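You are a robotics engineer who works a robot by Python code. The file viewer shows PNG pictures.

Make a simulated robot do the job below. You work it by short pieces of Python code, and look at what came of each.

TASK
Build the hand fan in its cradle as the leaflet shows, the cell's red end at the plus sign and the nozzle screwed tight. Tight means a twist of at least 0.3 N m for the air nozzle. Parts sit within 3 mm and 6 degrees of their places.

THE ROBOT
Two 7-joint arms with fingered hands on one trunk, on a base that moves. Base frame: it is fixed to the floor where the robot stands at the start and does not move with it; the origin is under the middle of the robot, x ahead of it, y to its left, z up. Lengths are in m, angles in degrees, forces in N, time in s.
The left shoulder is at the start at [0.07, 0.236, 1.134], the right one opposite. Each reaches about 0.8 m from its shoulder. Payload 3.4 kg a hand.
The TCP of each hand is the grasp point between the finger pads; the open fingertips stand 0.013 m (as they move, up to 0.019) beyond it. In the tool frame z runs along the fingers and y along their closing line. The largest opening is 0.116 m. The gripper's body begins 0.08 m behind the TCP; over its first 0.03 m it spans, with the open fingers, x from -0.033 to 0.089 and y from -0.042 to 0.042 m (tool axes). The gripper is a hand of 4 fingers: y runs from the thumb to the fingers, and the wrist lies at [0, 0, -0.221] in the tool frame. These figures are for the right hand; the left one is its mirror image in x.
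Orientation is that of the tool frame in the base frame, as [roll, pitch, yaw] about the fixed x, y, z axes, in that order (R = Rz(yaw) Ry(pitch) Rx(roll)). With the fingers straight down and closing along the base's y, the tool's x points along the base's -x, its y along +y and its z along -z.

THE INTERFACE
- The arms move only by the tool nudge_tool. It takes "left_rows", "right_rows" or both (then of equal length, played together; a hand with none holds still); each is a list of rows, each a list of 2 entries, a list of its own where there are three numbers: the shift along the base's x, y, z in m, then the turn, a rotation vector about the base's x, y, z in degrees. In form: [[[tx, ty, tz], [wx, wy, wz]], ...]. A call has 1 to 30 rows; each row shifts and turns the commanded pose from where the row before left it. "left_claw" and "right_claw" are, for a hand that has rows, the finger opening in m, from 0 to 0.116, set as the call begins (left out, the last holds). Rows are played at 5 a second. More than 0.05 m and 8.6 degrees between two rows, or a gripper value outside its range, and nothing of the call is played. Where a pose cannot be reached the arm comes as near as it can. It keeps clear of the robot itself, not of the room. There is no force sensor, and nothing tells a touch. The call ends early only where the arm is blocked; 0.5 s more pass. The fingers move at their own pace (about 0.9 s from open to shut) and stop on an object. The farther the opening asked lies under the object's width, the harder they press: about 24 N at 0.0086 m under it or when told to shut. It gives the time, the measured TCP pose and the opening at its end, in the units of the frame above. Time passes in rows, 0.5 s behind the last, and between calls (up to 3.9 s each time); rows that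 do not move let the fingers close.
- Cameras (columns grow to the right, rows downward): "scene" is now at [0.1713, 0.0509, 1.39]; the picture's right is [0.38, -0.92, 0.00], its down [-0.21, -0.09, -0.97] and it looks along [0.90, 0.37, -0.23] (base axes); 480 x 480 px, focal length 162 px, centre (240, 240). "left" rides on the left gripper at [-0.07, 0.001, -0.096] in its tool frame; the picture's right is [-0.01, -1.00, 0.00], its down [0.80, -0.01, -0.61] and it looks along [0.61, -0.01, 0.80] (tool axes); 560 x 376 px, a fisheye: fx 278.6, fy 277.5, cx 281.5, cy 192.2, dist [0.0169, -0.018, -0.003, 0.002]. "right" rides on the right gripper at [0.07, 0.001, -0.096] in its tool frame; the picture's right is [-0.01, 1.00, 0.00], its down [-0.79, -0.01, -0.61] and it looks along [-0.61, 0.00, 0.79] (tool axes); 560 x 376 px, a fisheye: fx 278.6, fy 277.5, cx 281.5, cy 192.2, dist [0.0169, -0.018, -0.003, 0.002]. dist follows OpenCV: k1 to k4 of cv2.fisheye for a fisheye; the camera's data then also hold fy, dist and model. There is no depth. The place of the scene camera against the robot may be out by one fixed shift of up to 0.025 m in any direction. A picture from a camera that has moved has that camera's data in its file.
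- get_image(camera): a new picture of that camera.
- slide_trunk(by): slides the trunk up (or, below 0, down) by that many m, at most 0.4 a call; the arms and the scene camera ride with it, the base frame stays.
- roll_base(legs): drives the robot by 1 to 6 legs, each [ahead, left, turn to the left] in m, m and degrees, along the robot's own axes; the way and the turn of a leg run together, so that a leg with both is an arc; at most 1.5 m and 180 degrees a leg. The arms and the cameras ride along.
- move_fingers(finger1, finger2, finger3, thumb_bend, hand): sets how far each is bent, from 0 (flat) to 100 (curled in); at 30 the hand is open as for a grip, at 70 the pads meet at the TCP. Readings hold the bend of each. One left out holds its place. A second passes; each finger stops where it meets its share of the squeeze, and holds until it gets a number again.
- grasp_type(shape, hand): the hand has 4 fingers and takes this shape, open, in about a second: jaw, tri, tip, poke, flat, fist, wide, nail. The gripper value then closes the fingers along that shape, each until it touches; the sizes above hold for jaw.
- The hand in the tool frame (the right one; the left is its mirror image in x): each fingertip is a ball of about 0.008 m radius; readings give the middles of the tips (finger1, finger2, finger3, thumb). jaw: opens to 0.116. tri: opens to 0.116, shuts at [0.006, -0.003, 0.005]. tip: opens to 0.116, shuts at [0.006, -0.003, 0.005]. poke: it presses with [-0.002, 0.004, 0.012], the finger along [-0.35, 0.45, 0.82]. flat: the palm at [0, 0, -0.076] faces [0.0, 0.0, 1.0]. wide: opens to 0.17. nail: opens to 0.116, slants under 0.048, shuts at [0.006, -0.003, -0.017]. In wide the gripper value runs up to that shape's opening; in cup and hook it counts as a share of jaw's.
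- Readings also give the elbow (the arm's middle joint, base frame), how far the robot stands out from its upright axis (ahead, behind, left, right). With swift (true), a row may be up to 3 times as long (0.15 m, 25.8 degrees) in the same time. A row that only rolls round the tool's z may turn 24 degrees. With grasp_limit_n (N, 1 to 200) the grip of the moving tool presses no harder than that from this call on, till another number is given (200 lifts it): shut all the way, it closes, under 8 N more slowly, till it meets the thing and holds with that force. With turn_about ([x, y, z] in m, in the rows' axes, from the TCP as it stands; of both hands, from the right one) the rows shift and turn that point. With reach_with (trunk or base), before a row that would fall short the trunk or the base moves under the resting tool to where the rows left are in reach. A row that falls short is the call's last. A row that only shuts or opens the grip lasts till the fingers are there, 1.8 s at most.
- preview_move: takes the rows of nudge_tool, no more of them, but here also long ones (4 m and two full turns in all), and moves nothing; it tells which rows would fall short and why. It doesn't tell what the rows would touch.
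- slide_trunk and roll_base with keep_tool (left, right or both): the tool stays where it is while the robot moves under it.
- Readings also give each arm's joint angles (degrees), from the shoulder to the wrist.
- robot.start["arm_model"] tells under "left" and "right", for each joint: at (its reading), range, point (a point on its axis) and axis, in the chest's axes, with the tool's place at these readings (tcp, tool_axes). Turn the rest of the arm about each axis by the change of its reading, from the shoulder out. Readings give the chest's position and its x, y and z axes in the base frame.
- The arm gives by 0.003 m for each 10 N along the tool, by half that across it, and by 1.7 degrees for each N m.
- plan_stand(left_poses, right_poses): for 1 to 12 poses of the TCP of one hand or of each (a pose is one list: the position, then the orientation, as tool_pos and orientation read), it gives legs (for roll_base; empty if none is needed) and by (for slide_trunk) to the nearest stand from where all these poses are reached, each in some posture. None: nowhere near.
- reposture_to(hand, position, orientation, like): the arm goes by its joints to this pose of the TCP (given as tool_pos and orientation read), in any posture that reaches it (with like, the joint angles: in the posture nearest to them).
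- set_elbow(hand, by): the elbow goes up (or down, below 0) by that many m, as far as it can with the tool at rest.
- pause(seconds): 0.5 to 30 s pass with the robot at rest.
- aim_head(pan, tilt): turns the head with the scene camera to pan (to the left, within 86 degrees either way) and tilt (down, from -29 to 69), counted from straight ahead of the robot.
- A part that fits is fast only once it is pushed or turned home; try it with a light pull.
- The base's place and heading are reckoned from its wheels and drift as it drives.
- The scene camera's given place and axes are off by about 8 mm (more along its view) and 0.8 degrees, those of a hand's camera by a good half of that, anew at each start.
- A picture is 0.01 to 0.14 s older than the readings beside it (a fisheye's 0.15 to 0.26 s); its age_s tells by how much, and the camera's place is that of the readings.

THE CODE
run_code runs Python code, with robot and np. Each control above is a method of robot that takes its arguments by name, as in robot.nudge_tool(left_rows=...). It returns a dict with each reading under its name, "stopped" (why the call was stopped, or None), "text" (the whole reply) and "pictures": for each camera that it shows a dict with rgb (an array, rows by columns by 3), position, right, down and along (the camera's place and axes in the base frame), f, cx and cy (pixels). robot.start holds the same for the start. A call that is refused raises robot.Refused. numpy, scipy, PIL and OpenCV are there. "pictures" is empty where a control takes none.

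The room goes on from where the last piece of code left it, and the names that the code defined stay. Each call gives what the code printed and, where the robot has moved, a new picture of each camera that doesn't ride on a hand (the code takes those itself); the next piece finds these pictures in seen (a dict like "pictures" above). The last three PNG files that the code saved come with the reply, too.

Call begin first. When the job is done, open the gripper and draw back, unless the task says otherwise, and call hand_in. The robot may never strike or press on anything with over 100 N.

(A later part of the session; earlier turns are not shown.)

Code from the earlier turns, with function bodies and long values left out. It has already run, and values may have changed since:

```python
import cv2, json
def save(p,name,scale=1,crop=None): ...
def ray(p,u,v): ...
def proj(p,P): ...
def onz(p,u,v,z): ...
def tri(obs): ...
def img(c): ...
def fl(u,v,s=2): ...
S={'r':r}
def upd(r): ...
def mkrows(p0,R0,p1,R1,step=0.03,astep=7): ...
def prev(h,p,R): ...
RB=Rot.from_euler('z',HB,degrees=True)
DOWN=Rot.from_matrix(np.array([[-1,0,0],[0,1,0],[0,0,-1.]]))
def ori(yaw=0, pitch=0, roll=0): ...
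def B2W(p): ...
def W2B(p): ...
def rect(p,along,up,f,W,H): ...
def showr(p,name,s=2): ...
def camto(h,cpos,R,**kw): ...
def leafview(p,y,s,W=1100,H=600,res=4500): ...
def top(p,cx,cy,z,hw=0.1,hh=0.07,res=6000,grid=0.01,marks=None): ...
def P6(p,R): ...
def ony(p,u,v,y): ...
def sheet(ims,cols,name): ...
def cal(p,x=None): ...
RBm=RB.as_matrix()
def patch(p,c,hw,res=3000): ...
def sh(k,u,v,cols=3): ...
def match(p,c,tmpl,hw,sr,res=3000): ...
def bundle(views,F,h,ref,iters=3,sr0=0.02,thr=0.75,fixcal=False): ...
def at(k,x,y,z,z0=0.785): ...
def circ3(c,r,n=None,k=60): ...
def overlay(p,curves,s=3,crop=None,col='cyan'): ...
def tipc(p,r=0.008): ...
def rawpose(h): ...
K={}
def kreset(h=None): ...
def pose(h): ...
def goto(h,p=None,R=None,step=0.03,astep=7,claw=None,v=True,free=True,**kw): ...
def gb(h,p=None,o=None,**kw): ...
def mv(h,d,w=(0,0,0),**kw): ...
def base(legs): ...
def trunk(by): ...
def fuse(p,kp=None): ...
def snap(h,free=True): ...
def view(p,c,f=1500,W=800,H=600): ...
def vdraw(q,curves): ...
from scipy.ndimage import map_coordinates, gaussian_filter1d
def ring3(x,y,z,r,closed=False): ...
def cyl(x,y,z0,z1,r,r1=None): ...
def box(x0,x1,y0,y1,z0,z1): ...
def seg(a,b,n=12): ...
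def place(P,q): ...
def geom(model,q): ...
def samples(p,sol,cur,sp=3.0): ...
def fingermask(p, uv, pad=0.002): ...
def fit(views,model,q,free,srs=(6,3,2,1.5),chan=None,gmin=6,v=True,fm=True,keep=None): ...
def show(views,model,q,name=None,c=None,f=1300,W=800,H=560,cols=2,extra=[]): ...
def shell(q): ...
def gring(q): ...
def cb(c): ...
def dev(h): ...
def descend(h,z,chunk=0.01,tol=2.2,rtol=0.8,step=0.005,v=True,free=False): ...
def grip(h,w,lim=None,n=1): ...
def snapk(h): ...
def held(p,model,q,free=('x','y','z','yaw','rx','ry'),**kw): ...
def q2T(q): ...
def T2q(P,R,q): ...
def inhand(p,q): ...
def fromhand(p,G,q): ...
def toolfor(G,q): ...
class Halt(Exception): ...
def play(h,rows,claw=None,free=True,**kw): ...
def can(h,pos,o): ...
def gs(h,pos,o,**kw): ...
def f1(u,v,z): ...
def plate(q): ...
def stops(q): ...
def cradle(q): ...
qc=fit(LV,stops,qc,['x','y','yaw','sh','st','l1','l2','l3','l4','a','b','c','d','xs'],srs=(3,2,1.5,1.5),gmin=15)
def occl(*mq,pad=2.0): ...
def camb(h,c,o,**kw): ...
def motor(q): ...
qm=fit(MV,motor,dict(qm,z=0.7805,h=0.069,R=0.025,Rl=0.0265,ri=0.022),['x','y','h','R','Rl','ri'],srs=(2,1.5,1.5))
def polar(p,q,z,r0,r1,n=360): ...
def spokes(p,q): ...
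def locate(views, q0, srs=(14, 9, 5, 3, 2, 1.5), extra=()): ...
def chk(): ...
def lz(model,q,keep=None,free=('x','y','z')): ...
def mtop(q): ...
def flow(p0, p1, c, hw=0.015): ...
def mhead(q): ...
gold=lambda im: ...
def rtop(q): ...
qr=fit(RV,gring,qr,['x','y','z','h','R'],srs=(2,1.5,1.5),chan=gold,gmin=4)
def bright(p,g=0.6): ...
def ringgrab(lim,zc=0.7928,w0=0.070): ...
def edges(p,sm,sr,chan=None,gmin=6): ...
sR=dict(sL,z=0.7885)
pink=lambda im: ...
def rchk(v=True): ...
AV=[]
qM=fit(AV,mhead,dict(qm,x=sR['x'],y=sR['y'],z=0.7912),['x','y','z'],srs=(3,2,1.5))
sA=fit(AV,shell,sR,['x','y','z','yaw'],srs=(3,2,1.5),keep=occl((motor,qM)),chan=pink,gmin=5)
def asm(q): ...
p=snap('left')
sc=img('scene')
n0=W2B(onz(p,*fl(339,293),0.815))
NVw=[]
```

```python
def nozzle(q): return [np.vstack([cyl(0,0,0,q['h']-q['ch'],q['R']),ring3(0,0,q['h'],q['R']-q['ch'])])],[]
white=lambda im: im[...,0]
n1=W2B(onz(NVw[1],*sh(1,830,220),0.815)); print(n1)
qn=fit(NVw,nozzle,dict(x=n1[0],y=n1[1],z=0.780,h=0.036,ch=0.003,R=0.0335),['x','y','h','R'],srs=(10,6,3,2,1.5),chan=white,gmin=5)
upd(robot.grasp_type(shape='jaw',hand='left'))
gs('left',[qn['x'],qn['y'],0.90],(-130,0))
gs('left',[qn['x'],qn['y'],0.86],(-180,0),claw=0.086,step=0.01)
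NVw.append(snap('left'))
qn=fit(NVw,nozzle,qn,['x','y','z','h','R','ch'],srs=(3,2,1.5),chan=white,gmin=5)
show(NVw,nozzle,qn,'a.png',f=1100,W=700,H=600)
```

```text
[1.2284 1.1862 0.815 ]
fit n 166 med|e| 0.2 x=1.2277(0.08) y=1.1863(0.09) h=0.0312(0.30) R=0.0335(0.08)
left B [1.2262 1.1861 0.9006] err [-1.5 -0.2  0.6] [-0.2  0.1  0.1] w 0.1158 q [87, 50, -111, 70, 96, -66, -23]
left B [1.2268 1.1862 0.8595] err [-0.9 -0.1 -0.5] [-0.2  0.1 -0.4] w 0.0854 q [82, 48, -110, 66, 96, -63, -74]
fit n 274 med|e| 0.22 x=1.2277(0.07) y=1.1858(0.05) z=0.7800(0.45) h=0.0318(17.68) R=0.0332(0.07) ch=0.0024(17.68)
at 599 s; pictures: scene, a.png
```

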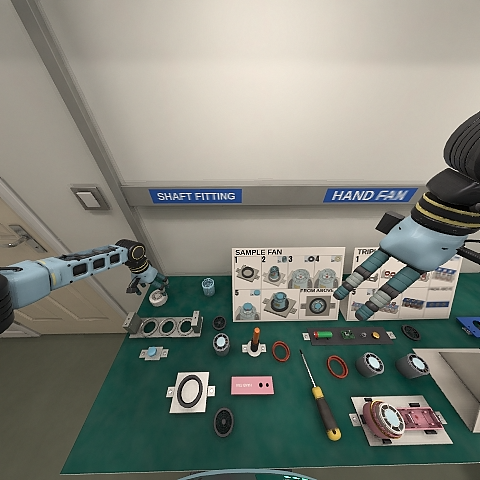

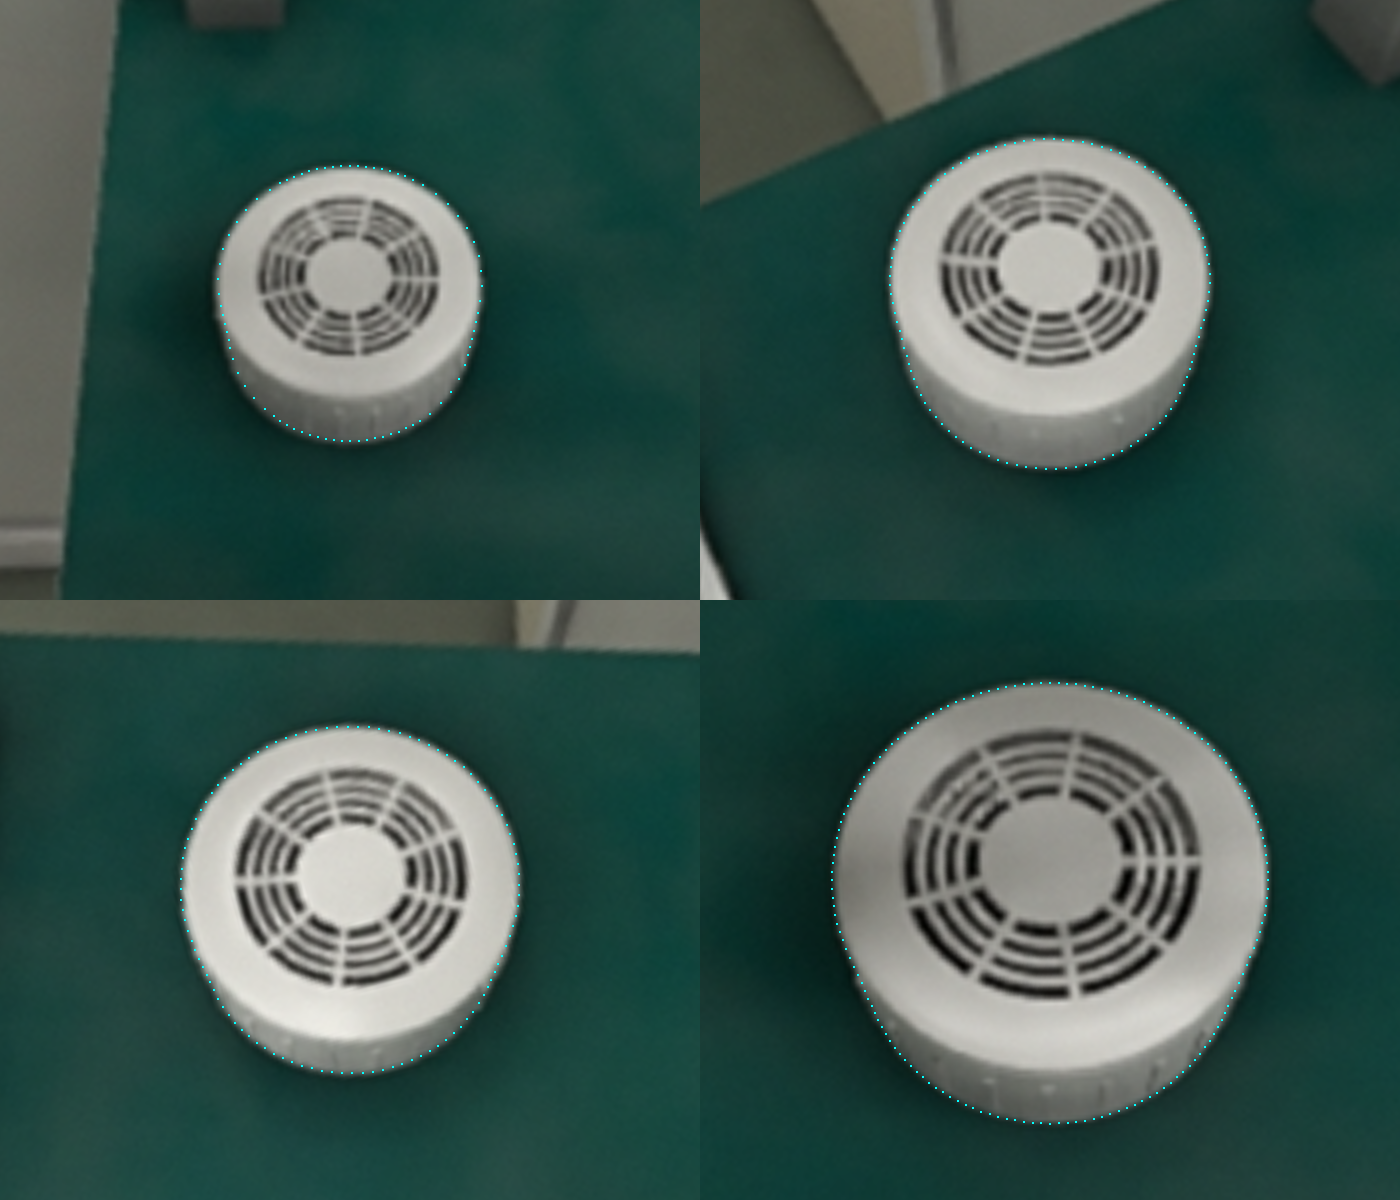

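```python
def grille(q): return [],[ring3(0,0,q['hg'],q['rg'],True),ring3(0,0,q['hi'],q['ri'],True)]
qn.update(h=0.0318,ch=0.0024,hg=0.035,rg=0.0222,hi=0.036,ri=0.0100)
qn=fit(NVw,grille,qn,['hg','rg','hi','ri'],srs=(2,1.5,1.2),gmin=10)
def nozz(q): return nozzle(q)[0],grille(q)[1]
def nspk(p,q):
    P0,R0=q2T(dict(q,yaw=0)); t=np.radians(np.arange(720)/2); rr=np.linspace(q['ri']+0.001,q['rg']-0.0005,24); zz=np.interp(rr,[q['ri'],q['rg']],[q['hi'],q['hg']])
    P=np.stack([rr[:,None]*np.cos(t),rr[:,None]*np.sin(t),zz[:,None]+0*t],-1); P=R0.apply(P.reshape(-1,3)).reshape(P.shape)+P0
    m=proj(p,P).astype(np.float32); a=cv2.remap(np.asarray(p['rgb']),m[...,0]-0.5,m[...,1]-0.5,cv2.INTER_LINEAR).astype(float).mean((0,2))
    a=a-gaussian_filter1d(a,16,mode='wrap'); sc=a.reshape(9,80).sum(0); k=gaussian_filter1d(sc,2,mode='wrap').argmax()
    return k/2
print([nspk(p,qn) for p in NVw])
show(NVw,nozz,qn,'a.png',f=1100,W=700,H=600)
pa=NVw[-1]; q1=fit([pa],nozzle,qn,['x','y'],srs=(3,2,1.5),chan=white,gmin=5)
e=np.array([q1['x'],q1['y']])-W2B(pa['tp'])[:2]; print('off',e*1000)
mv('left',[e[0]*700,e[1]*700,-25],step=0.008)
pa=snap('left'); q1=fit([pa],nozz,qn,['x','y','z'],srs=(3,2,1.5))
e=np.array([q1['x'],q1['y']])-W2B(pa['tp'])[:2]; print('off',e*1000)
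assert np.linalg.norm(e)<0.003
mv('left',[e[0]*700,e[1]*700,0])
descend('left',0.8015,chunk=0.011)
grip('left',0.0,lim=15,n=3)
pg=snap('left'); qg=held(pg,nozz,qn,free=('x','y','z','rx','ry'),srs=(3,2,1.5))
mv('left',[0,0,15],step=0.004)
ph=snap('left'); qh=held(ph,nozz,dict(qg,z=qg['z']+0.015),free=('x','y','z','rx','ry'),srs=(3,2,1.5)); Gn=inhand(ph,qh); print(Gn[0])
show([ph],nozz,qh,'b.png',f=700,W=800,H=600,cols=1)
```

```text
fit n 384 med|e| 0.22 hg=0.0317(0.11) rg=0.0226(0.04) hi=0.0309(0.12) ri=0.0109(0.04)
[np.float64(27.5), np.float64(28.0), np.float64(28.5), np.float64(28.0)]
fit n 105 med|e| 0.12 x=1.2278(0.06) y=1.1858(0.06)
off [ 0.6916 -0.639 ]
left B [1.2276 1.1854 0.8355] err [-0.2 -0.4  0.7] [ 0.1  0.1 -0. ] w 0.0854 q [78, 45, -109, 62, 96, -61, -76]
fit n 212 med|e| 0.14 x=1.2268(0.07) y=1.1865(0.04) z=0.7794(0.12)
off [-0.7973  0.6452]
left B [1.2271 1.1862 0.834 ] err [-0.1  0.  -1. ] [ 0. -0. -0.] w 0.0854 q [78, 45, -109, 62, 96, -61, -75]
  z 0.8238 dev [ 0.4 -0.4  0.2] [-0.1  0.1  0. ] w 0.0854
  z 0.8128 dev [ 1.2 -0.9 -0.1] [ 0. -0. -0.] w 0.0854
  z 0.8018 dev [ 2.  -1.3 -0.5] [-0.1  0.1  0. ] w 0.0854
  z 0.8015 dev [1.1 0.1 0.2] [ 0. -0. -0.] w 0.0854
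grip 0.0512 [[-0.0189, 0.0335, 0.005], [0.0195, 0.034, 0.0048], [0.0193, -0.033, 0.0042], [-0.0192, -0.0334, 0.0039]] dev [1.1 0.2 0.2] [ 0. -0. -0.]
fit n 195 med|e| 0.16 x=1.2273(0.08) y=1.1862(0.08) z=0.7797(0.09) rx=0.4479(0.17) ry=0.2326(0.10)
left B [1.2287 1.1857 0.817 ] err [ 1.5 -0.5  0.5] [ 0. -0. -0.] w 0.0512 q [77, 43, -111, 59, 97, -58, -77]
fit n 195 med|e| 0.18 x=1.2274(0.08) y=1.1860(0.08) z=0.7951(0.09) rx=0.4591(0.17) ry=0.2880(0.10)
[-0.0005  0.      0.0219]
at 610 s; pictures: scene, a.png, b.png
```

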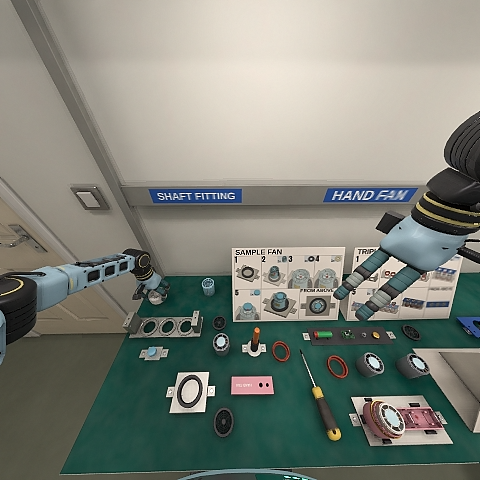

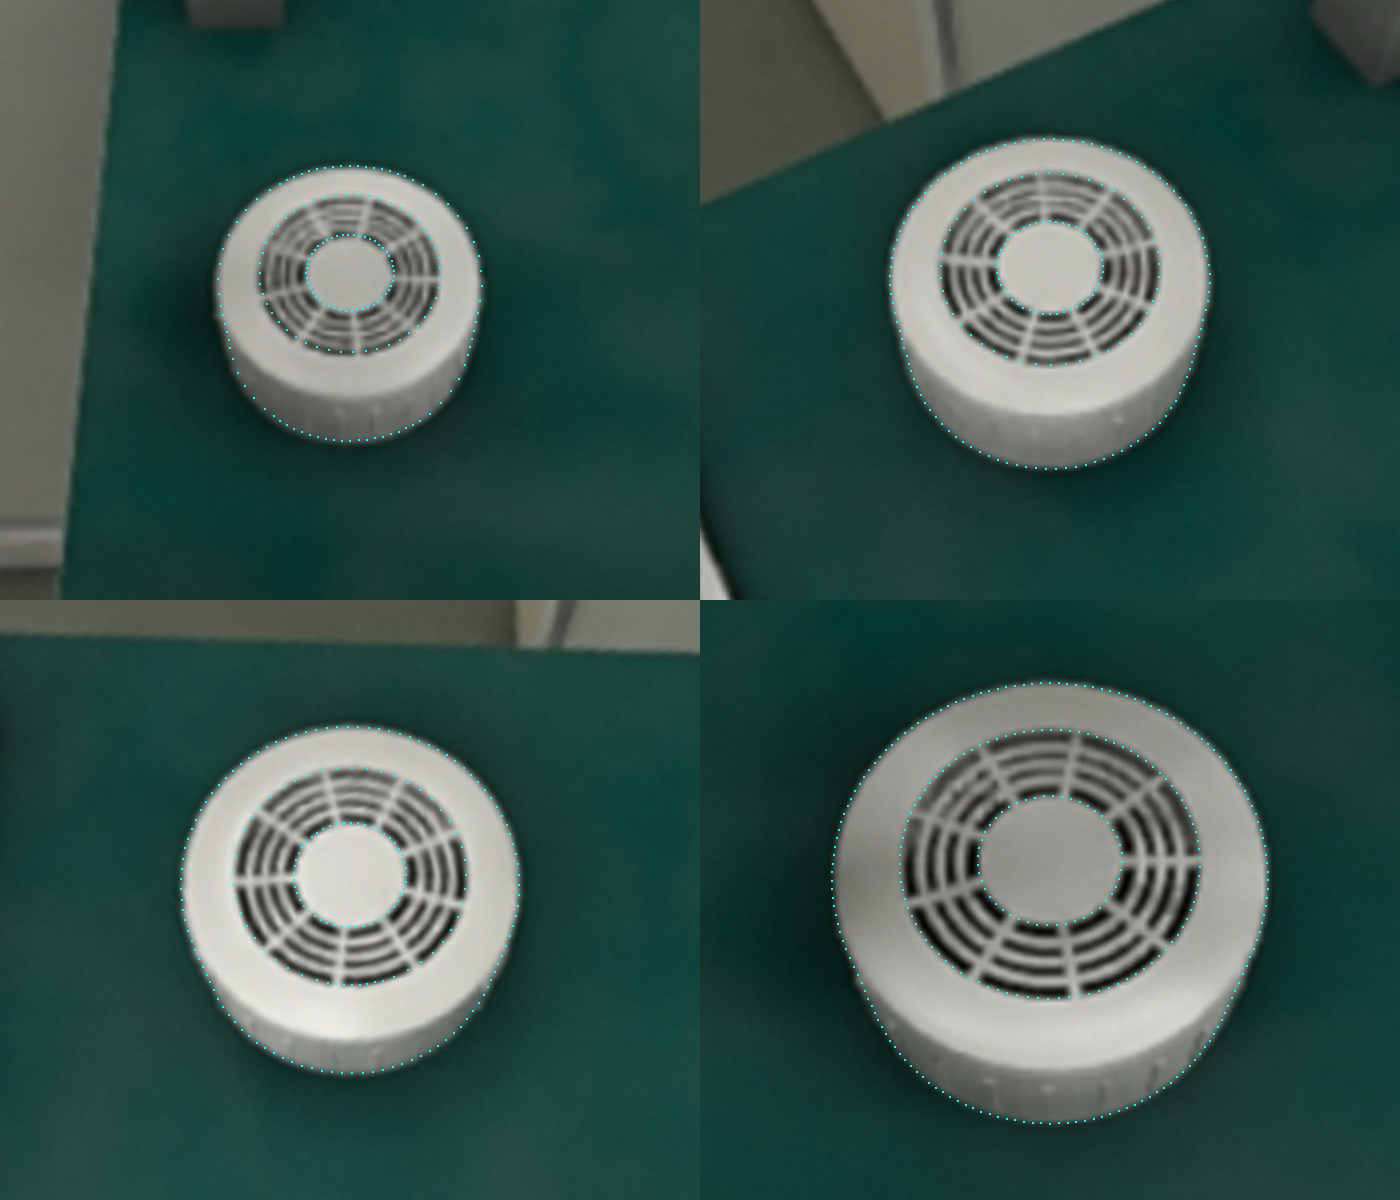

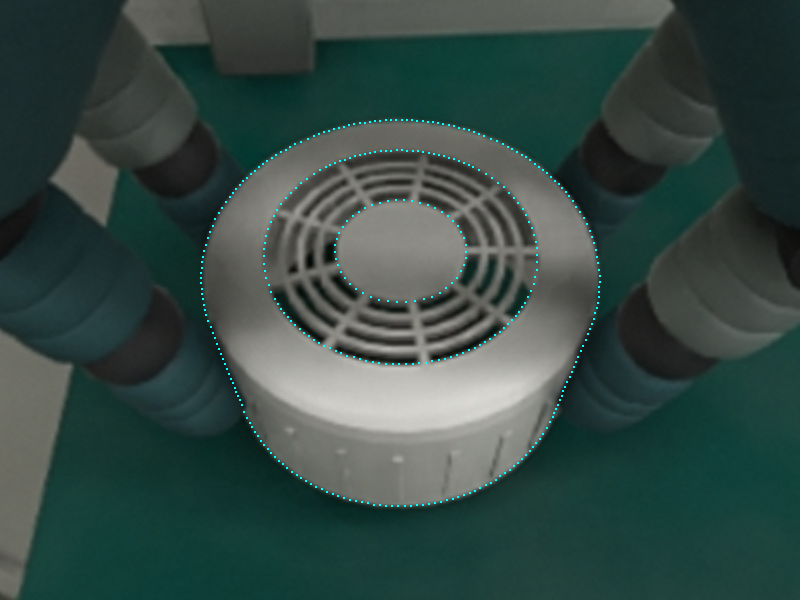

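```python
Gn=inhand(ph,held(ph,nozz,dict(qh,rx=0,ry=0),free=('x','y','z'),srs=(2,1.5)))
gs('left',[1.22,1.18,0.95],(-180,0),step=0.015)
gs('left',[1.08,1.02,1.10],(-170,0),step=0.02)
base([[-0.25,0,0]])
base([[0,-0.43,0]])
print(W2B(pose('right')[0]),W2B(pose('left')[0]))
gs('right',[0.80,0.30,1.05],(30,0))
gs('right',[0.85,0.38,0.92],(30,0))
r1=snap('right')
gs('right',[0.89,0.38,0.91],(90,0))
r2=snap('right')
def locate(views,q0,srs=(14,9,5,3,2,1.5),extra=()):
    c=dict(qc,x=q0['x'],y=q0['y'],z=q0['z'],yaw=q0['yaw'])
    c=fit(views,plate,c,['x','y','yaw'],srs=srs,gmin=25,keep=occl((shell,q0),*extra,pad=6))
    s=dict(q0,x=c['x'],y=c['y'],yaw=c['yaw'],rx=0,ry=0)
    c=fit(views,plate,c,['x','y','z','yaw'] if len(views)>1 else ['x','y','yaw'],srs=(3,2,1.5),gmin=25,keep=occl((shell,s),*extra))
    s=dict(q0,x=c['x'],y=c['y'],z=c['z'],yaw=c['yaw'],rx=0,ry=0)
    return c,s
cR,sR=locate([r1,r2],dict(sA,z=0.7885))
show([r1,r2],cradle,cR,'a.png',f=600,W=800,H=600)
```

```text
fit n 195 med|e| 0.24 x=1.2276(0.07) y=1.1857(0.04) z=0.7950(0.09)
left B [1.2205 1.178  0.9517] err [ 0.5 -2.   1.7] [-0.  -0.2 -0.2] w 0.0512 q [95, 55, -110, 79, 96, -74, -69]
left B [1.0802 1.0206 1.0988] err [ 0.2  0.6 -1.2] [-0.1 -0.2  0.1] w 0.0511 q [114, 60, -101, 123, 104, -91, -19]
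base [0.4501 0.7924 0.    ] 9.1 stands [0.436, 0.263, 0.525, 0.55]
base [0.4657 0.3611 0.    ] 9.4 stands [0.436, 0.263, 0.525, 0.55]
[0.8013 0.1317 1.2006] [0.8443 0.5807 1.0986]
right B [0.8009 0.2986 1.05  ] err [ 0.9 -1.4  0. ] [-0.1  0.  -0.3] w 0.1702 q [85, 37, -82, 128, -89, 96, 153]
right B [0.8499 0.3809 0.9192] err [-0.1  0.9 -0.8] [-0.1  0.  -0.1] w 0.1702 q [75, 18, -95, 101, -106, 83, 147]
right B [0.89   0.3804 0.9096] err [-0.   0.4 -0.4] [-0.1  0.2  0.2] w 0.1702 q [77, 15, -98, 92, -102, 79, 80]
fit n 262 med|e| 0.21 x=0.8922(0.06) y=0.4433(0.13) yaw=-86.6261(0.04)
fit n 289 med|e| 0.23 x=0.8922(0.06) y=0.4432(0.10) z=0.7888(0.13) yaw=-86.6512(0.04)
at 631 s; pictures: scene, a.png
```

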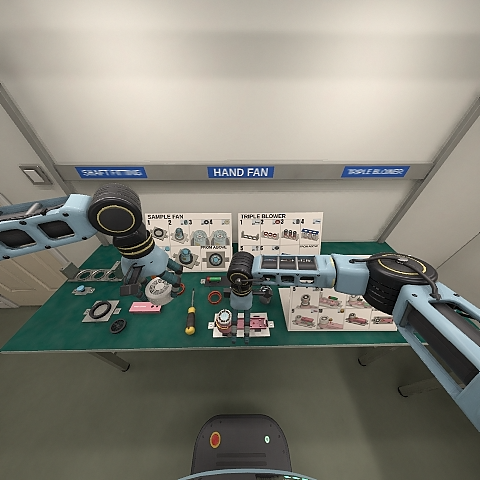

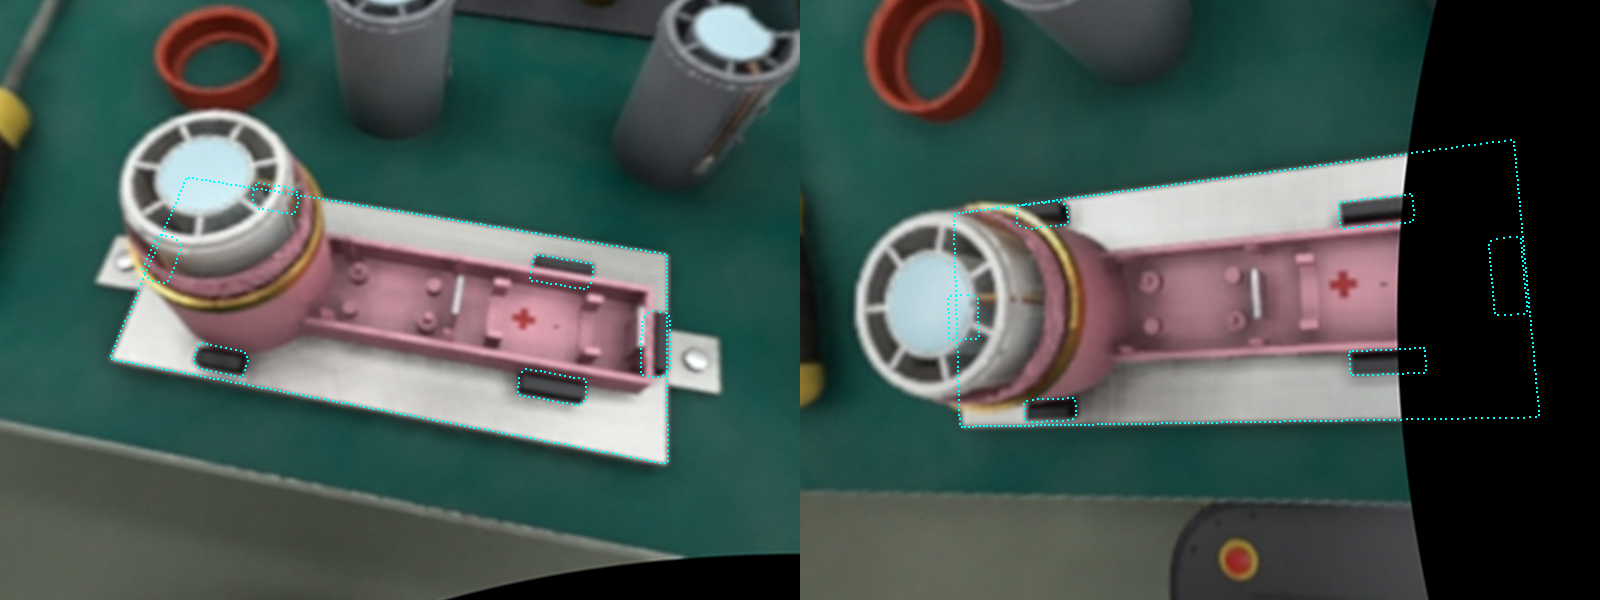

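```python
gs('right',[0.80,0.32,0.92],(40,10))
gs('right',[0.772,0.365,0.825],(35,25))
sL=dict(sR,z=0.7863)
def ltool(yaw,zb,xy):
    tR=ori(yaw,0); return W2B(B2W([xy[0],xy[1],zb])-tR.apply(Gn[0])),tR
def lchk(v=False):
    pa=snap('left'); qa=held(pa,nozz,fromhand(pa,Gn,qn),free=('x','y','z'),srs=(3,2,1.5),v=v)
    s1=fit([pa],shell,sL,['x','y'],srs=(4,2,1.5),keep=occl((nozzle,qa),(motor,dict(qm,x=sL['x'],y=sL['y'],z=0.789)),(gring,dict(qr,x=sL['x'],y=sL['y'],z=0.8268))),chan=pink,gmin=5,v=v)
    c1=fit([pa],plate,dict(cR,z=0.7863),['x','y'],srs=(4,2,1.5),gmin=25,keep=occl((nozzle,qa),(shell,sL)),v=v)
    print('noz',[round(qa[k],4) for k in 'xyz'],'shell',[round(s1[k],4) for k in 'xy'],'plate',[round(c1[k],4) for k in 'xy'],'inhand',inhand(pa,qa)[0]); return pa,qa,s1
gs('left',[0.87,0.50,1.0],(-170,0),step=0.02)
t,R_=ltool(-180,0.90,(sL['x'],sL['y'])); gs('left',t,R_,step=0.015)
t,R_=ltool(-180,0.866,(sL['x'],sL['y'])); gs('left',t,R_,step=0.008)
pa1,qa1,s1=lchk(True); pr1=snap('right')
t,R_=ltool(-90,0.866,(sL['x'],sL['y'])); gs('left',t,R_)
pa2,qa2,s2=lchk(True); pr2_=snap('right')
for pr in (pr1,pr2_):
    a_=fit([pr],nozzle,dict(qa1,z=0.868,rx=0,ry=0),['y','z'],srs=(4,2,1.5),chan=white,gmin=5)
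    b_=fit([pr],shell,sR,['y','z'],srs=(4,2,1.5),chan=pink,gmin=5,keep=lambda p,uv,P:(P[:,2]<0.83)&(P[:,1]>0.41))
sheet(show([pa1],shell,s1,f=600,W=800,H=600)+show([pa2],shell,s2,f=600,W=800,H=600)+[view(p,[sR['x'],sR['y'],0.85],1300,800,600)['rgb'] for p in (pr1,pr2_)],2,'a.png')
```

```text
right B [0.8    0.3207 0.9218] err [0.  0.7 1.8] [ 0.  -0.4 -0.2] w 0.1702 q [72, 37, -98, 129, -121, 78, 147]
right B [0.7707 0.3636 0.8254] err [-1.3 -1.4  0.4] [-0.  -0.1 -0.1] w 0.1702 q [56, 30, -110, 123, -160, 71, 167]
left B [0.8714 0.5002 0.9997] err [ 1.4  0.2 -0.3] [-0.   0.1  0.2] w 0.0511 q [100, 41, -107, 115, 93, -77, -9]
left B [0.8917 0.4419 0.9214] err [-0.8 -1.5 -0.6] [-0.2 -0.2 -0. ] w 0.0511 q [91, 26, -110, 101, 86, -69, -16]
left B [0.8927 0.443  0.8866] err [ 0.2 -0.5 -1.4] [-0.2 -0.1 -0. ] w 0.0511 q [87, 24, -112, 98, 83, -66, -17]
fit n 196 med|e| 0.21 x=0.8925(0.07) y=0.4433(0.04) z=0.8658(0.09)
fit n 98 med|e| 0.34 x=0.8933(0.07) y=0.4425(0.26)
fit n 122 med|e| 0.15 x=0.8931(0.05) y=0.4432(0.10)
noz [np.float64(0.8925), np.float64(0.4433), np.float64(0.8658)] shell [np.float64(0.8933), np.float64(0.4425)] plate [np.float64(0.8931), np.float64(0.4432)] inhand [ 0.0001 -0.0002  0.0218]
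left B [0.8926 0.4428 0.889 ] err [ 0.6 -0.7  1. ] [-0.2  0.1  0.1] w 0.0511 q [85, 25, -109, 98, 82, -69, 72]
fit n 197 med|e| 0.22 x=0.8918(0.04) y=0.4432(0.07) z=0.8667(0.09)
fit n 54 med|e| 0.19 x=0.8916(0.06) y=0.4436(0.35)
fit n 77 med|e| 0.12 x=0.8920(1.47) y=0.4424(24.84)
noz [np.float64(0.8918), np.float64(0.4432), np.float64(0.8667)] shell [np.float64(0.8916), np.float64(0.4436)] plate [np.float64(0.892), np.float64(0.4424)] inhand [ 0.0001 -0.0002  0.0219]
fit n 44 med|e| 0.55 y=0.4437(0.25) z=0.8684(0.13)
fit n 74 med|e| 0.1 y=0.4428(0.12) z=0.7893(0.08)
fit n 41 med|e| 0.33 y=0.4432(0.17) z=0.8695(0.11)
fit n 76 med|e| 0.1 y=0.4428(0.12) z=0.7893(0.08)
at 645 s; pictures: scene, a.png
```

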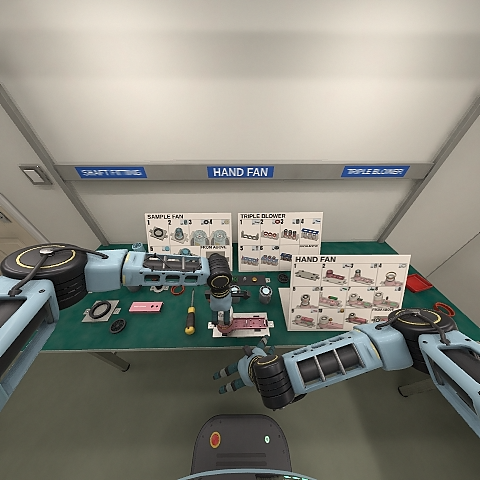

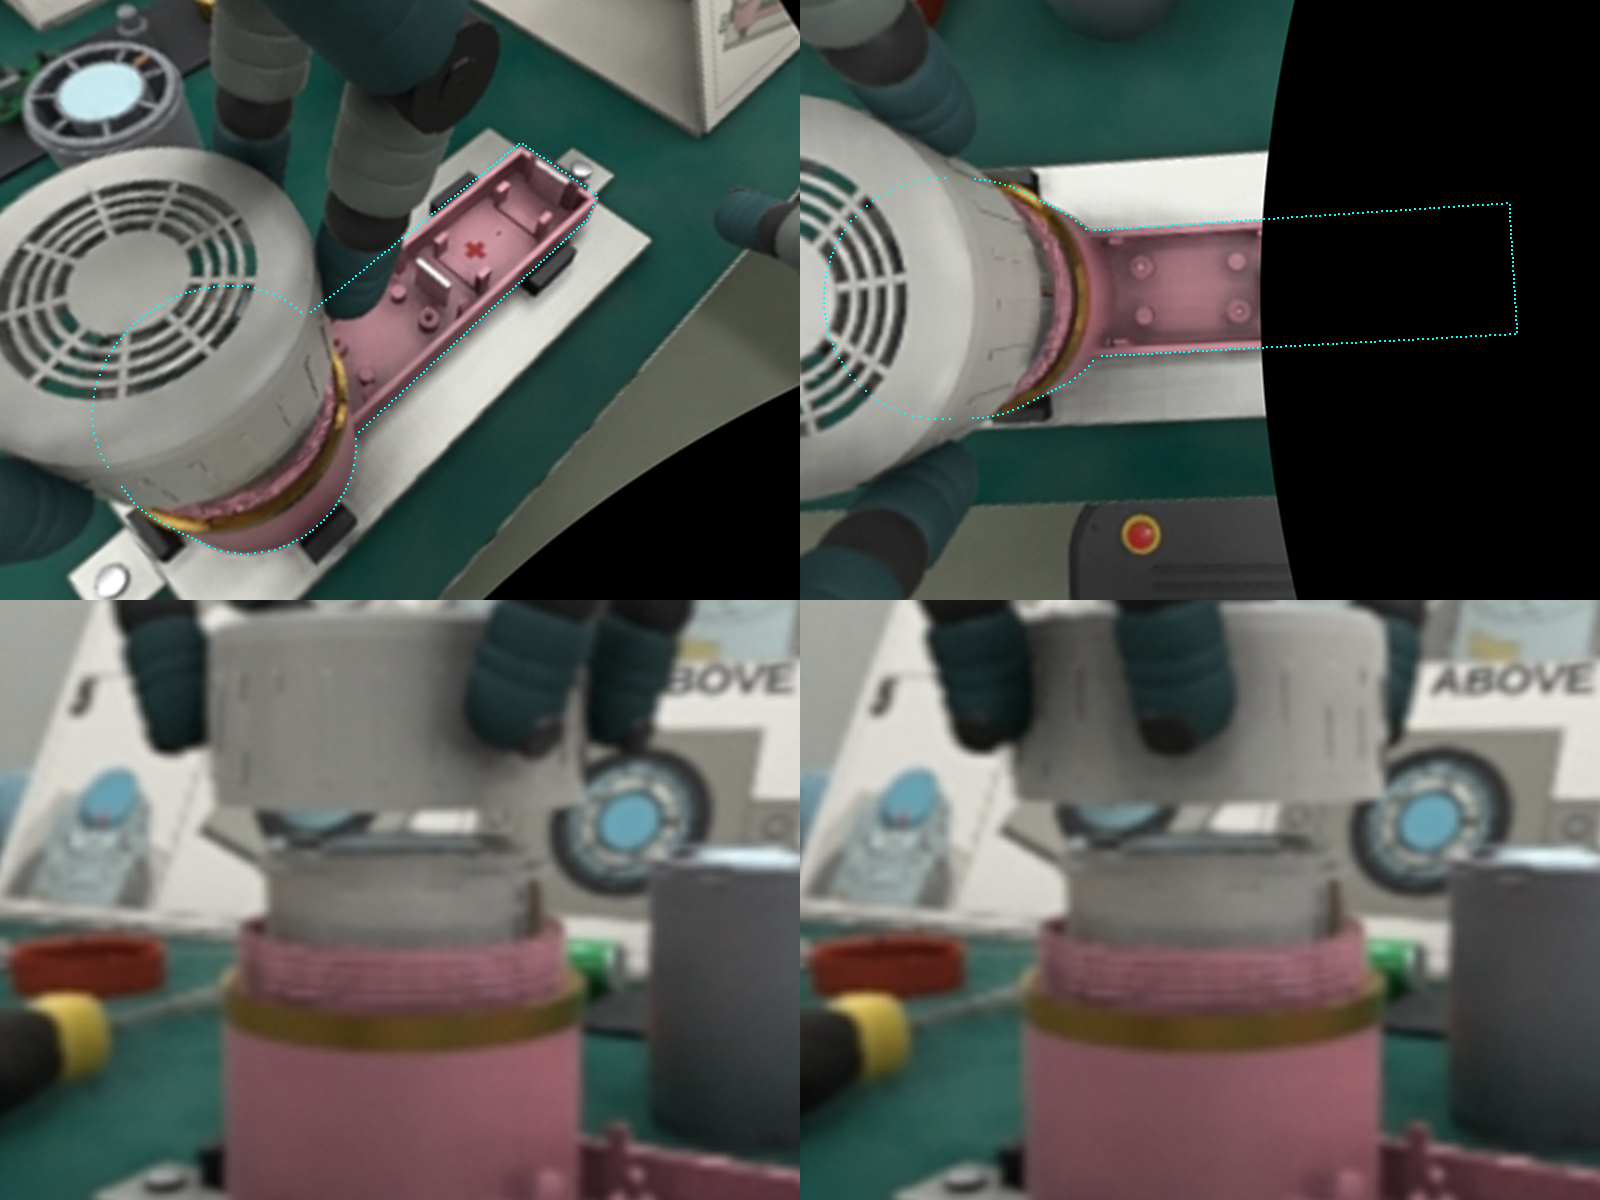

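```python
AX=np.array([sL['x']+0.0002,sL['y']-0.0003])
t,R_=ltool(-15,0.866,AX); gs('left',t,R_)
print(robot.preview_move(left_rows=[[[0,0,-0.025],[0,0,0]]]+[[[0,0,0],[0,0,-20]]]*16)['text'])
def side(v=True):
    pr=snap('right')
    return pr
def sideview(pr,f=1500,W=600,H=500): return view(pr,[sR['x'],sR['y'],0.845],f,W,H)['rgb']
def lpose():
    pa=snap('left',False); qa=held(pa,nozz,fromhand(pa,Gn,qn),free=('x','y','z','rx','ry'),srs=(3,2,1.5),v=False)
    # nozzle relative to the plate, from the same picture
    return pa,qa
ims=[]
ok=descend('left',0.866+0.0219-0.019,chunk=0.007,step=0.003)
lchk(); ims.append(sideview(side()))
for zb in [0.844,0.842,0.8405,0.839,0.8375]:
    ok=descend('left',zb+0.0219,step=0.001,tol=2.2)
    ims.append(sideview(side()))
    if not ok: break
sheet(ims,3,'a.png')
```

```text
left B [0.8932 0.4426 0.8891] err [ 1.1 -0.1  1.1] [-0.1 -0.1 -0.2] w 0.0511 q [83, 26, -107, 98, 80, -70, 147]
every row is in reach
left fingertips at the last pose, as now bent (base frame): [[0.831, 0.587, 0.859], [0.799, 0.567, 0.859], [0.834, 0.51, 0.859], [0.866, 0.531, 0.859]]
  z 0.8814 dev [0.9 1.2 1.9] [-0.1 -0.  -0.2] w 0.0511
  z 0.8744 dev [-0.2  0.9  1. ] [-0.1 -0.1 -0.2] w 0.0511
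  z 0.8689 dev [0.6 0.1 0.3] [-0.1 -0.  -0.2] w 0.0511
noz [np.float64(0.8923), np.float64(0.4428), np.float64(0.8473)] shell [np.float64(0.8917), np.float64(0.4423)] plate [np.float64(0.8923), np.float64(0.4425)] inhand [ 0.0002 -0.0002  0.0219]
  z 0.8659 dev [1.3 1.4 0.9] [-0.1 -0.  -0.2] w 0.0511
  z 0.8639 dev [0.3 0.2 1.4] [-0.1 -0.  -0.2] w 0.0511
  z 0.8624 dev [0.8 0.2 1.6] [-0.1 -0.  -0.2] w 0.0511
  z 0.8609 dev [ 1.2 -0.4  1.7] [-0.1 -0.1 -0.2] w 0.0511
  z 0.8594 dev [0.9 0.4 2.1] [-0.1 -0.  -0.2] w 0.0511
at 660 s; pictures: scene, a.png
```

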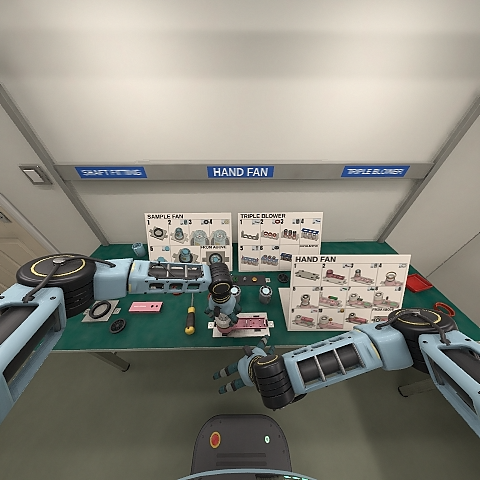

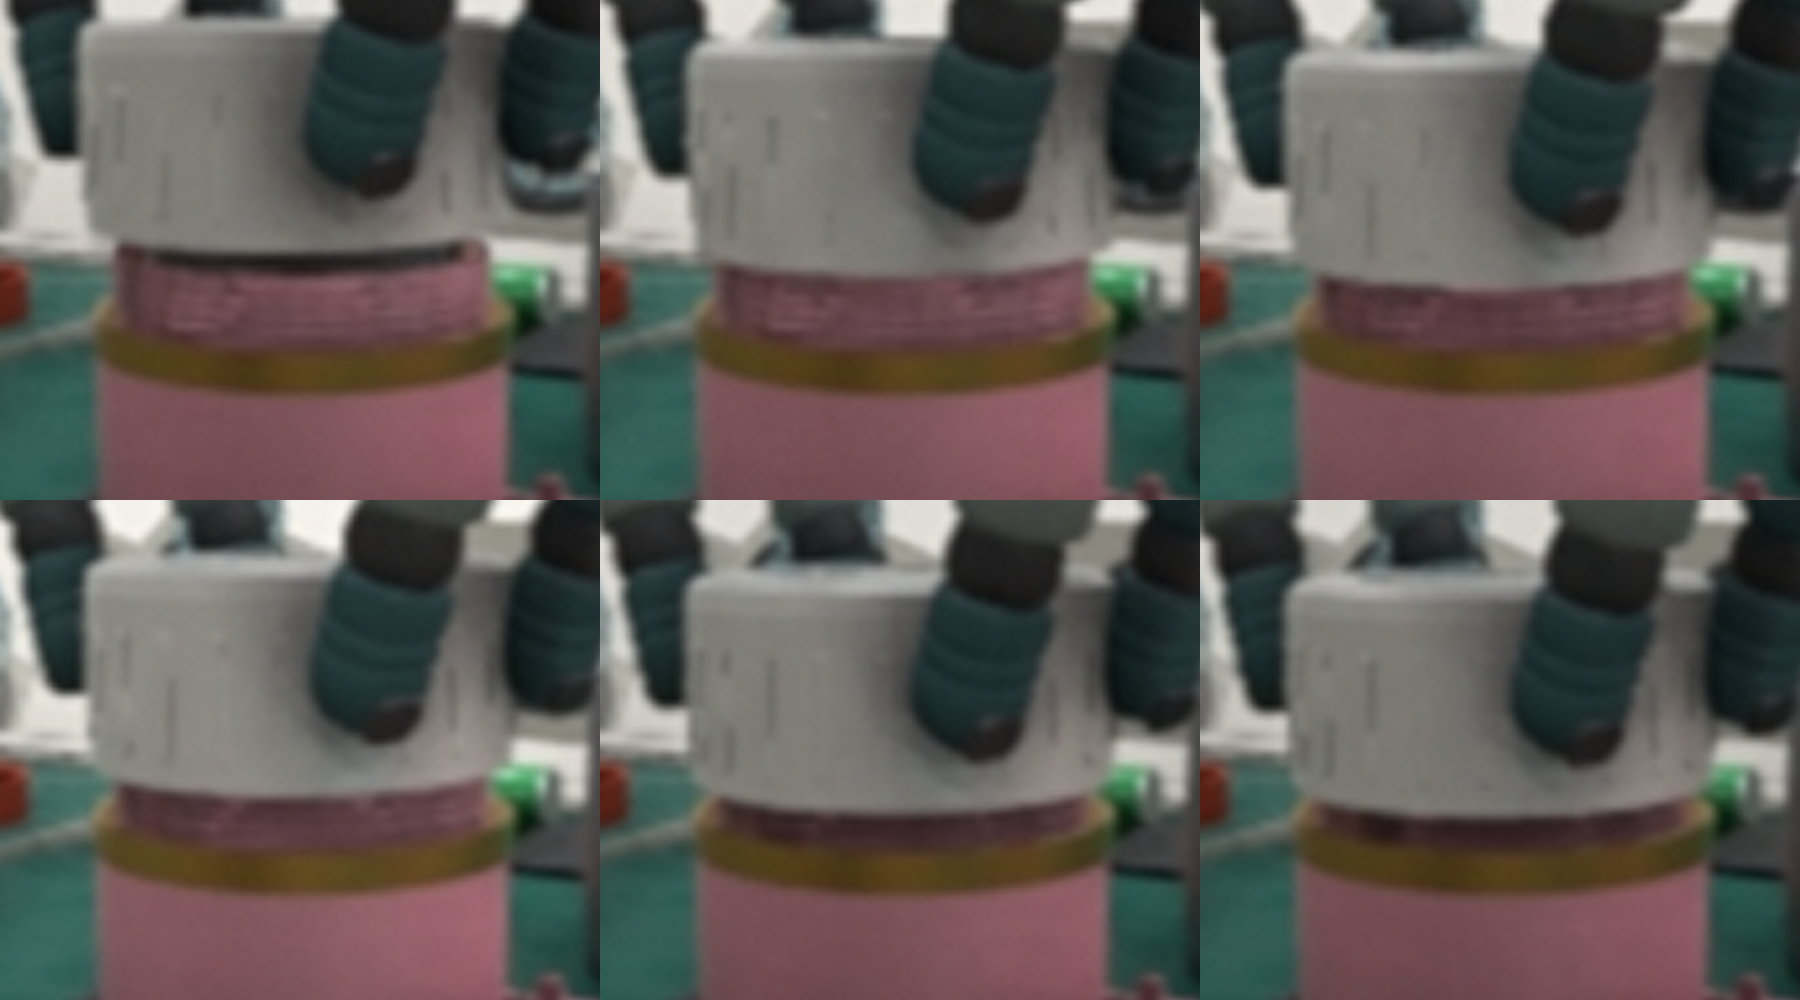

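```python
def gap(pr):
    # heights of the nozzle's lower edge at 3 places on the side that faces the right camera
    az=np.arctan2(*(W2B(pr['position'])[:2]-[sR['x'],sR['y']])[::-1]); out=[]
    for da in(-45,0,45):
        t=az+np.radians(da+np.linspace(-10,10,15)); zz=np.arange(0.826,0.850,0.0001)
        P=np.stack([sR['x']+0.0332*np.cos(t)[None]+0*zz[:,None],sR['y']+0.0332*np.sin(t)[None]+0*zz[:,None],zz[:,None]+0*t[None]],-1)@RBm.T
        m=proj(pr,P).astype(np.float32); a=cv2.remap(np.asarray(pr['rgb']).astype(np.float32),m[...,0]-0.5,m[...,1]-0.5,cv2.INTER_CUBIC).mean(1)
        g=gaussian_filter1d(a[:,2]+a[:,1]-a[:,0],4,order=1); g[zz<0.8325]=0; out.append(zz[g.argmax()])
    return np.round(np.array(out)*1000,1)
YAW=[-15.0]
def state(tag=''):
    pa,qa=lpose(); a=nspk(pa,qa); hy=(RB.inv()*pa['tR']*DOWN.inv()).as_rotvec(degrees=True)[2]
    pr=snap('right'); d,w=dev('left')
    print(tag,'yaw %.1f'%YAW[0],'zc %.4f'%K['left']['p'][2],'gap',gap(pr),'spk %.1f rel %.1f'%(a,(a-hy)%40),'dev',d.round(1),w.round(1),'tilt %.1f %.1f'%(qa['rx'],qa['ry']),'inh',(inhand(pa,qa)[0]*1000).round(1),'w',S['r']['left_gripper_width'])
    return pa,pr
def turn(deg,pitch=0.002,astep=8,free=False):
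    n=int(np.ceil(abs(deg)/astep)); rows=[[[0,0,pitch*deg/360/n],[0,0,deg/n]]]*n
    play('left',rows,free=free); YAW[0]+=deg
ims=[]
pa,pr=state()
for i in range(5):
    turn(-60); pa,pr=state(); ims.append(sideview(pr))
    d,w=dev('left')
    if abs(w[2])>1.0: break
sheet(ims,3,'a.png')
```

```text
yaw -15.0 zc 0.8594 gap [840.4 840.6 840.8] spk 33.0 rel 8.3 dev [0.9 0.4 2.2] [-0.1 -0.1 -0.2] tilt -0.2 -0.3 inh [-0.1 -0.2 21.8] w 0.0511
 yaw -75.0 zc 0.8591 gap [840.1 840.5 840.6] spk 13.5 rel 8.6 dev [ 0.9 -0.4  2.8] [0.  0.1 0. ] tilt -0.2 0.1 inh [-0.1 -0.2 21.7] w 0.0511
 yaw -135.0 zc 0.8587 gap [840.1 840.1 840.2] spk 33.5 rel 8.5 dev [ 0.6 -1.   3. ] [-0.  -0.1  0.1] tilt -0.0 0.3 inh [-0.1 -0.2 21.7] w 0.0511
 yaw -195.0 zc 0.8584 gap [840.3 840.1 840.2] spk 14.0 rel 8.9 dev [ 1.2 -0.5  3.2] [-0.1  0.1  0.2] tilt 0.1 0.3 inh [-0.1 -0.2 21.7] w 0.0511
 yaw -255.0 zc 0.8581 gap [840.3 840.1 840.2] spk 33.5 rel 8.6 dev [ 1.1 -0.   3.6] [-0.   0.3  0.1] tilt 0.3 0.2 inh [-0.1 -0.2 21.8] w 0.0511
 yaw -315.0 zc 0.8577 gap [839.3 839.2 839.6] spk 13.5 rel 8.7 dev [0.2 0.8 3.7] [ 0.1 -0.1 -0.1] tilt 0.2 -0.4 inh [-0.1 -0.3 21.7] w 0.0511
at 677 s; pictures: scene, a.png
```

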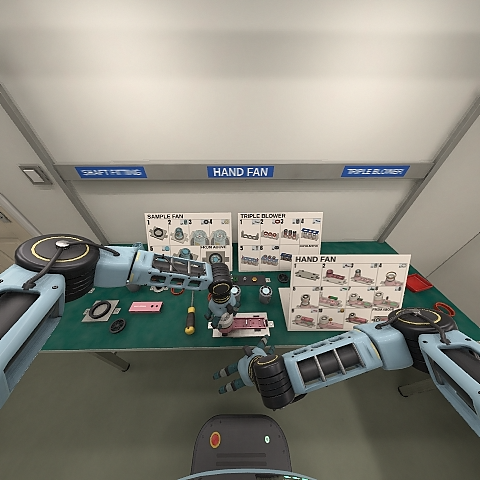

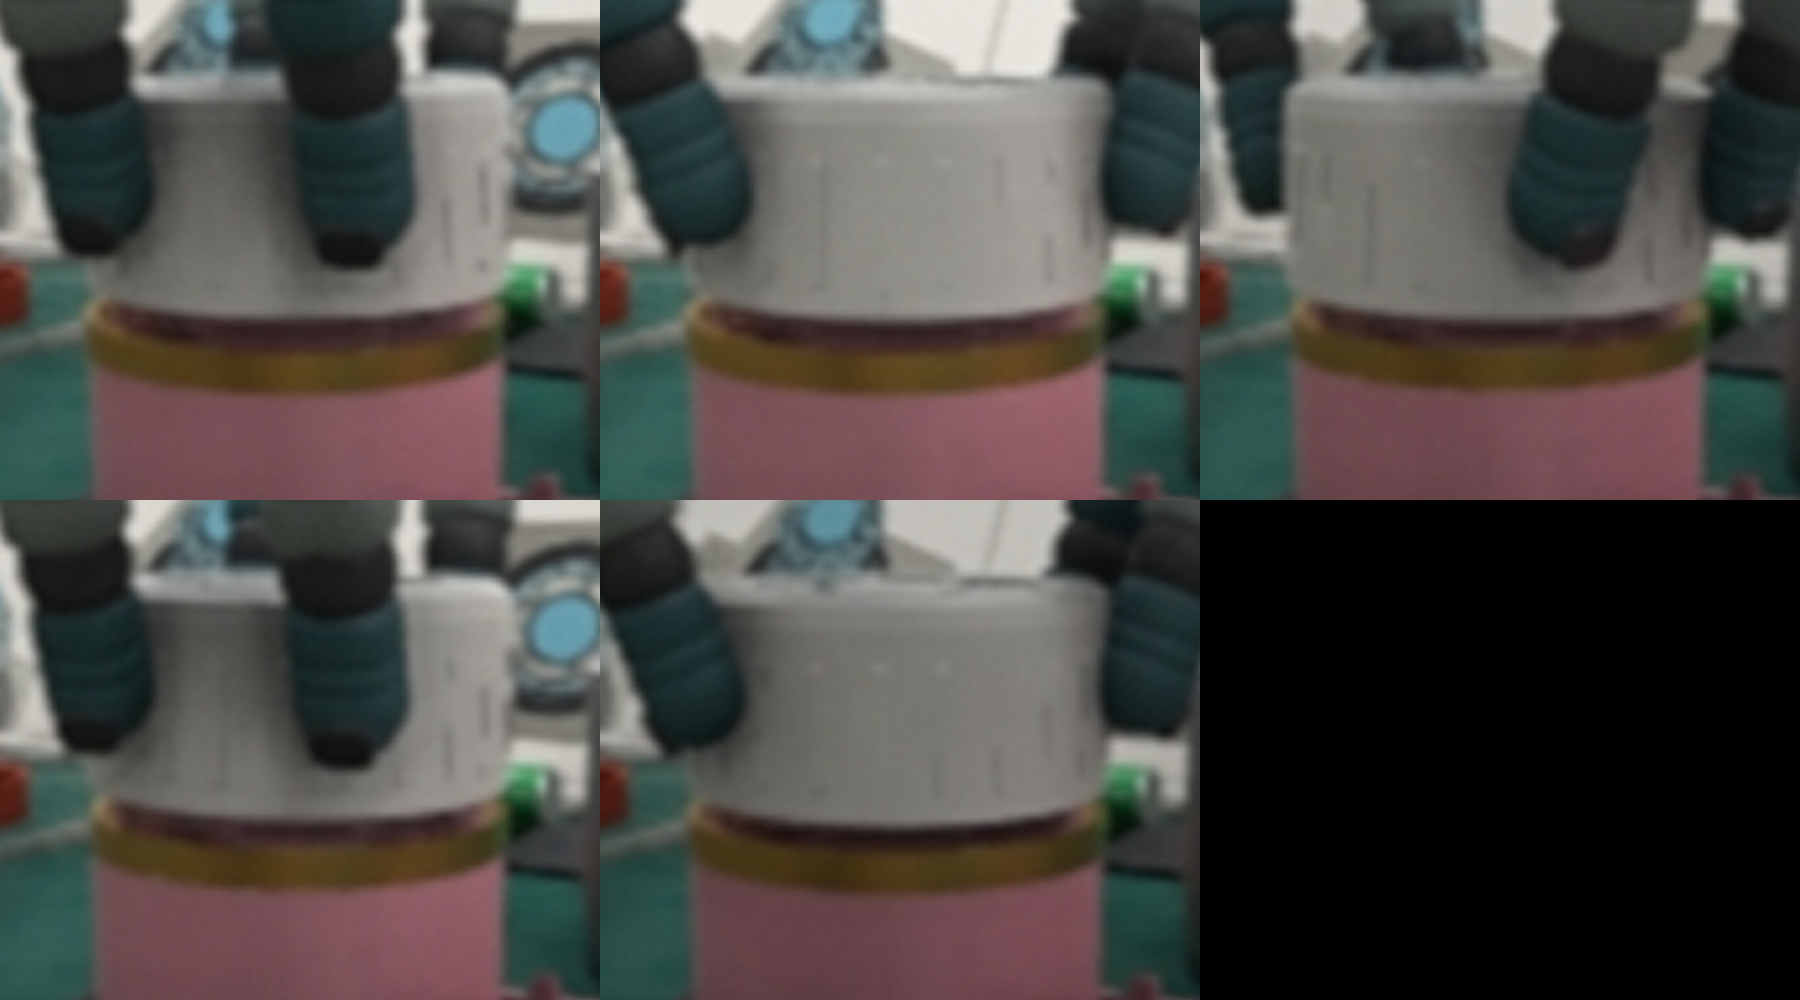

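```python
def ringedge(pr):
    az=np.arctan2(*(W2B(pr['position'])[:2]-[sR['x'],sR['y']])[::-1]); out=[]
    for da in(-45,0,45):
        t=az+np.radians(da+np.linspace(-10,10,15)); zz=np.arange(0.820,0.840,0.0001)
        P=np.stack([sR['x']+0.0332*np.cos(t)[None]+0*zz[:,None],sR['y']+0.0332*np.sin(t)[None]+0*zz[:,None],zz[:,None]+0*t[None]],-1)@RBm.T
        m=proj(pr,P).astype(np.float32); a=cv2.remap(np.asarray(pr['rgb']).astype(np.float32),m[...,0]-0.5,m[...,1]-0.5,cv2.INTER_CUBIC).mean(1)
        g=-gaussian_filter1d(a[:,2],4,order=1); g[zz>0.833]=0; out.append(zz[g.argmax()])
    return np.round(np.array(out)*1000,1)
PR0=pr
def rsnap():
    pr=snap('right'); return dict(PR0,rgb=pr['rgb'])
def state(tag=''):
    pa,qa=lpose(); a=nspk(pa,qa); hy=(RB.inv()*pa['tR']*DOWN.inv()).as_rotvec(degrees=True)[2]
    pr=rsnap(); d,w=dev('left'); g_=gap(pr); r_=ringedge(pr)
    print(tag,'yaw %.1f'%YAW[0],'zc %.4f'%K['left']['p'][2],'noz',g_,'ring',r_,'d %.2f'%(g_-r_).mean(),'spk %.1f rel %.1f'%(a,(a-hy)%40),'dev',d.round(1),w.round(1),'inh',(inhand(pa,qa)[0]*1000).round(1),'w',S['r']['left_gripper_width'])
    ST.update(spk=a,rel=(a-hy)%40,d=(g_-r_).mean(),w=w,dev=d,q=qa)
    return pa,pr
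ST={}
state('before')
mv('left',[0,0,2.3],free=False,step=0.001)
state('unloaded')
grip('left',0.075,n=2)
pa,pr=state('open')
def windback(deg):
    n=int(np.ceil(deg/20)); play('left',[[[0,0,0],[0,0,deg/n]]]*n,free=False); YAW[0]+=deg
windback(300)
pa,pr=state('back')
sheet([sideview(pr),view(pa,[sR['x'],sR['y'],0.85],600,600,500)['rgb']],2,'a.png')
```

```text
before yaw -315.0 zc 0.8577 noz [839.3 839.3 839.6] ring [829.6 829.7 830. ] d 9.63 spk 13.5 rel 8.7 dev [0.2 0.8 3.7] [ 0.1 -0.1 -0.1] inh [-0.1 -0.3 21.7] w 0.0511
left B [0.8937 0.4429 0.8617] err [1.3 0.2 1.7] [ 0.1 -0.1  0.1] w 0.0511 q [89, 21, -119, 95, 85, -60, -151]
unloaded yaw -315.0 zc 0.8600 noz [842.3 842.3 842.3] ring [829.5 829.7 830.1] d 12.53 spk 13.5 rel 8.6 dev [1.3 0.2 1.7] [ 0.1 -0.1  0. ] inh [-0.1 -0.2 21.8] w 0.0511
grip 0.0748 [[-0.0187, 0.0445, 0.0048], [0.0188, 0.0452, 0.0043], [0.0191, -0.0462, 0.005], [-0.0187, -0.0463, 0.0045]] dev [1.3 0.2 1.7] [ 0.1 -0.1  0. ]
open yaw -315.0 zc 0.8600 noz [838.  838.  838.5] ring [829.6 829.6 830. ] d 8.43 spk 20.0 rel 15.1 dev [1.3 0.2 1.7] [ 0.1 -0.1  0. ] inh [-0.4  0.7 25.6] w 0.0748
back yaw -15.0 zc 0.8600 noz [838.  838.  838.5] ring [829.5 829.7 830. ] d 8.43 spk 17.0 rel 32.1 dev [0.8 0.1 1.3] [ 0.   0.4 -0.1] inh [-0.2  0.3 25.5] w 0.0751
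at 688 s; pictures: scene, a.png
```

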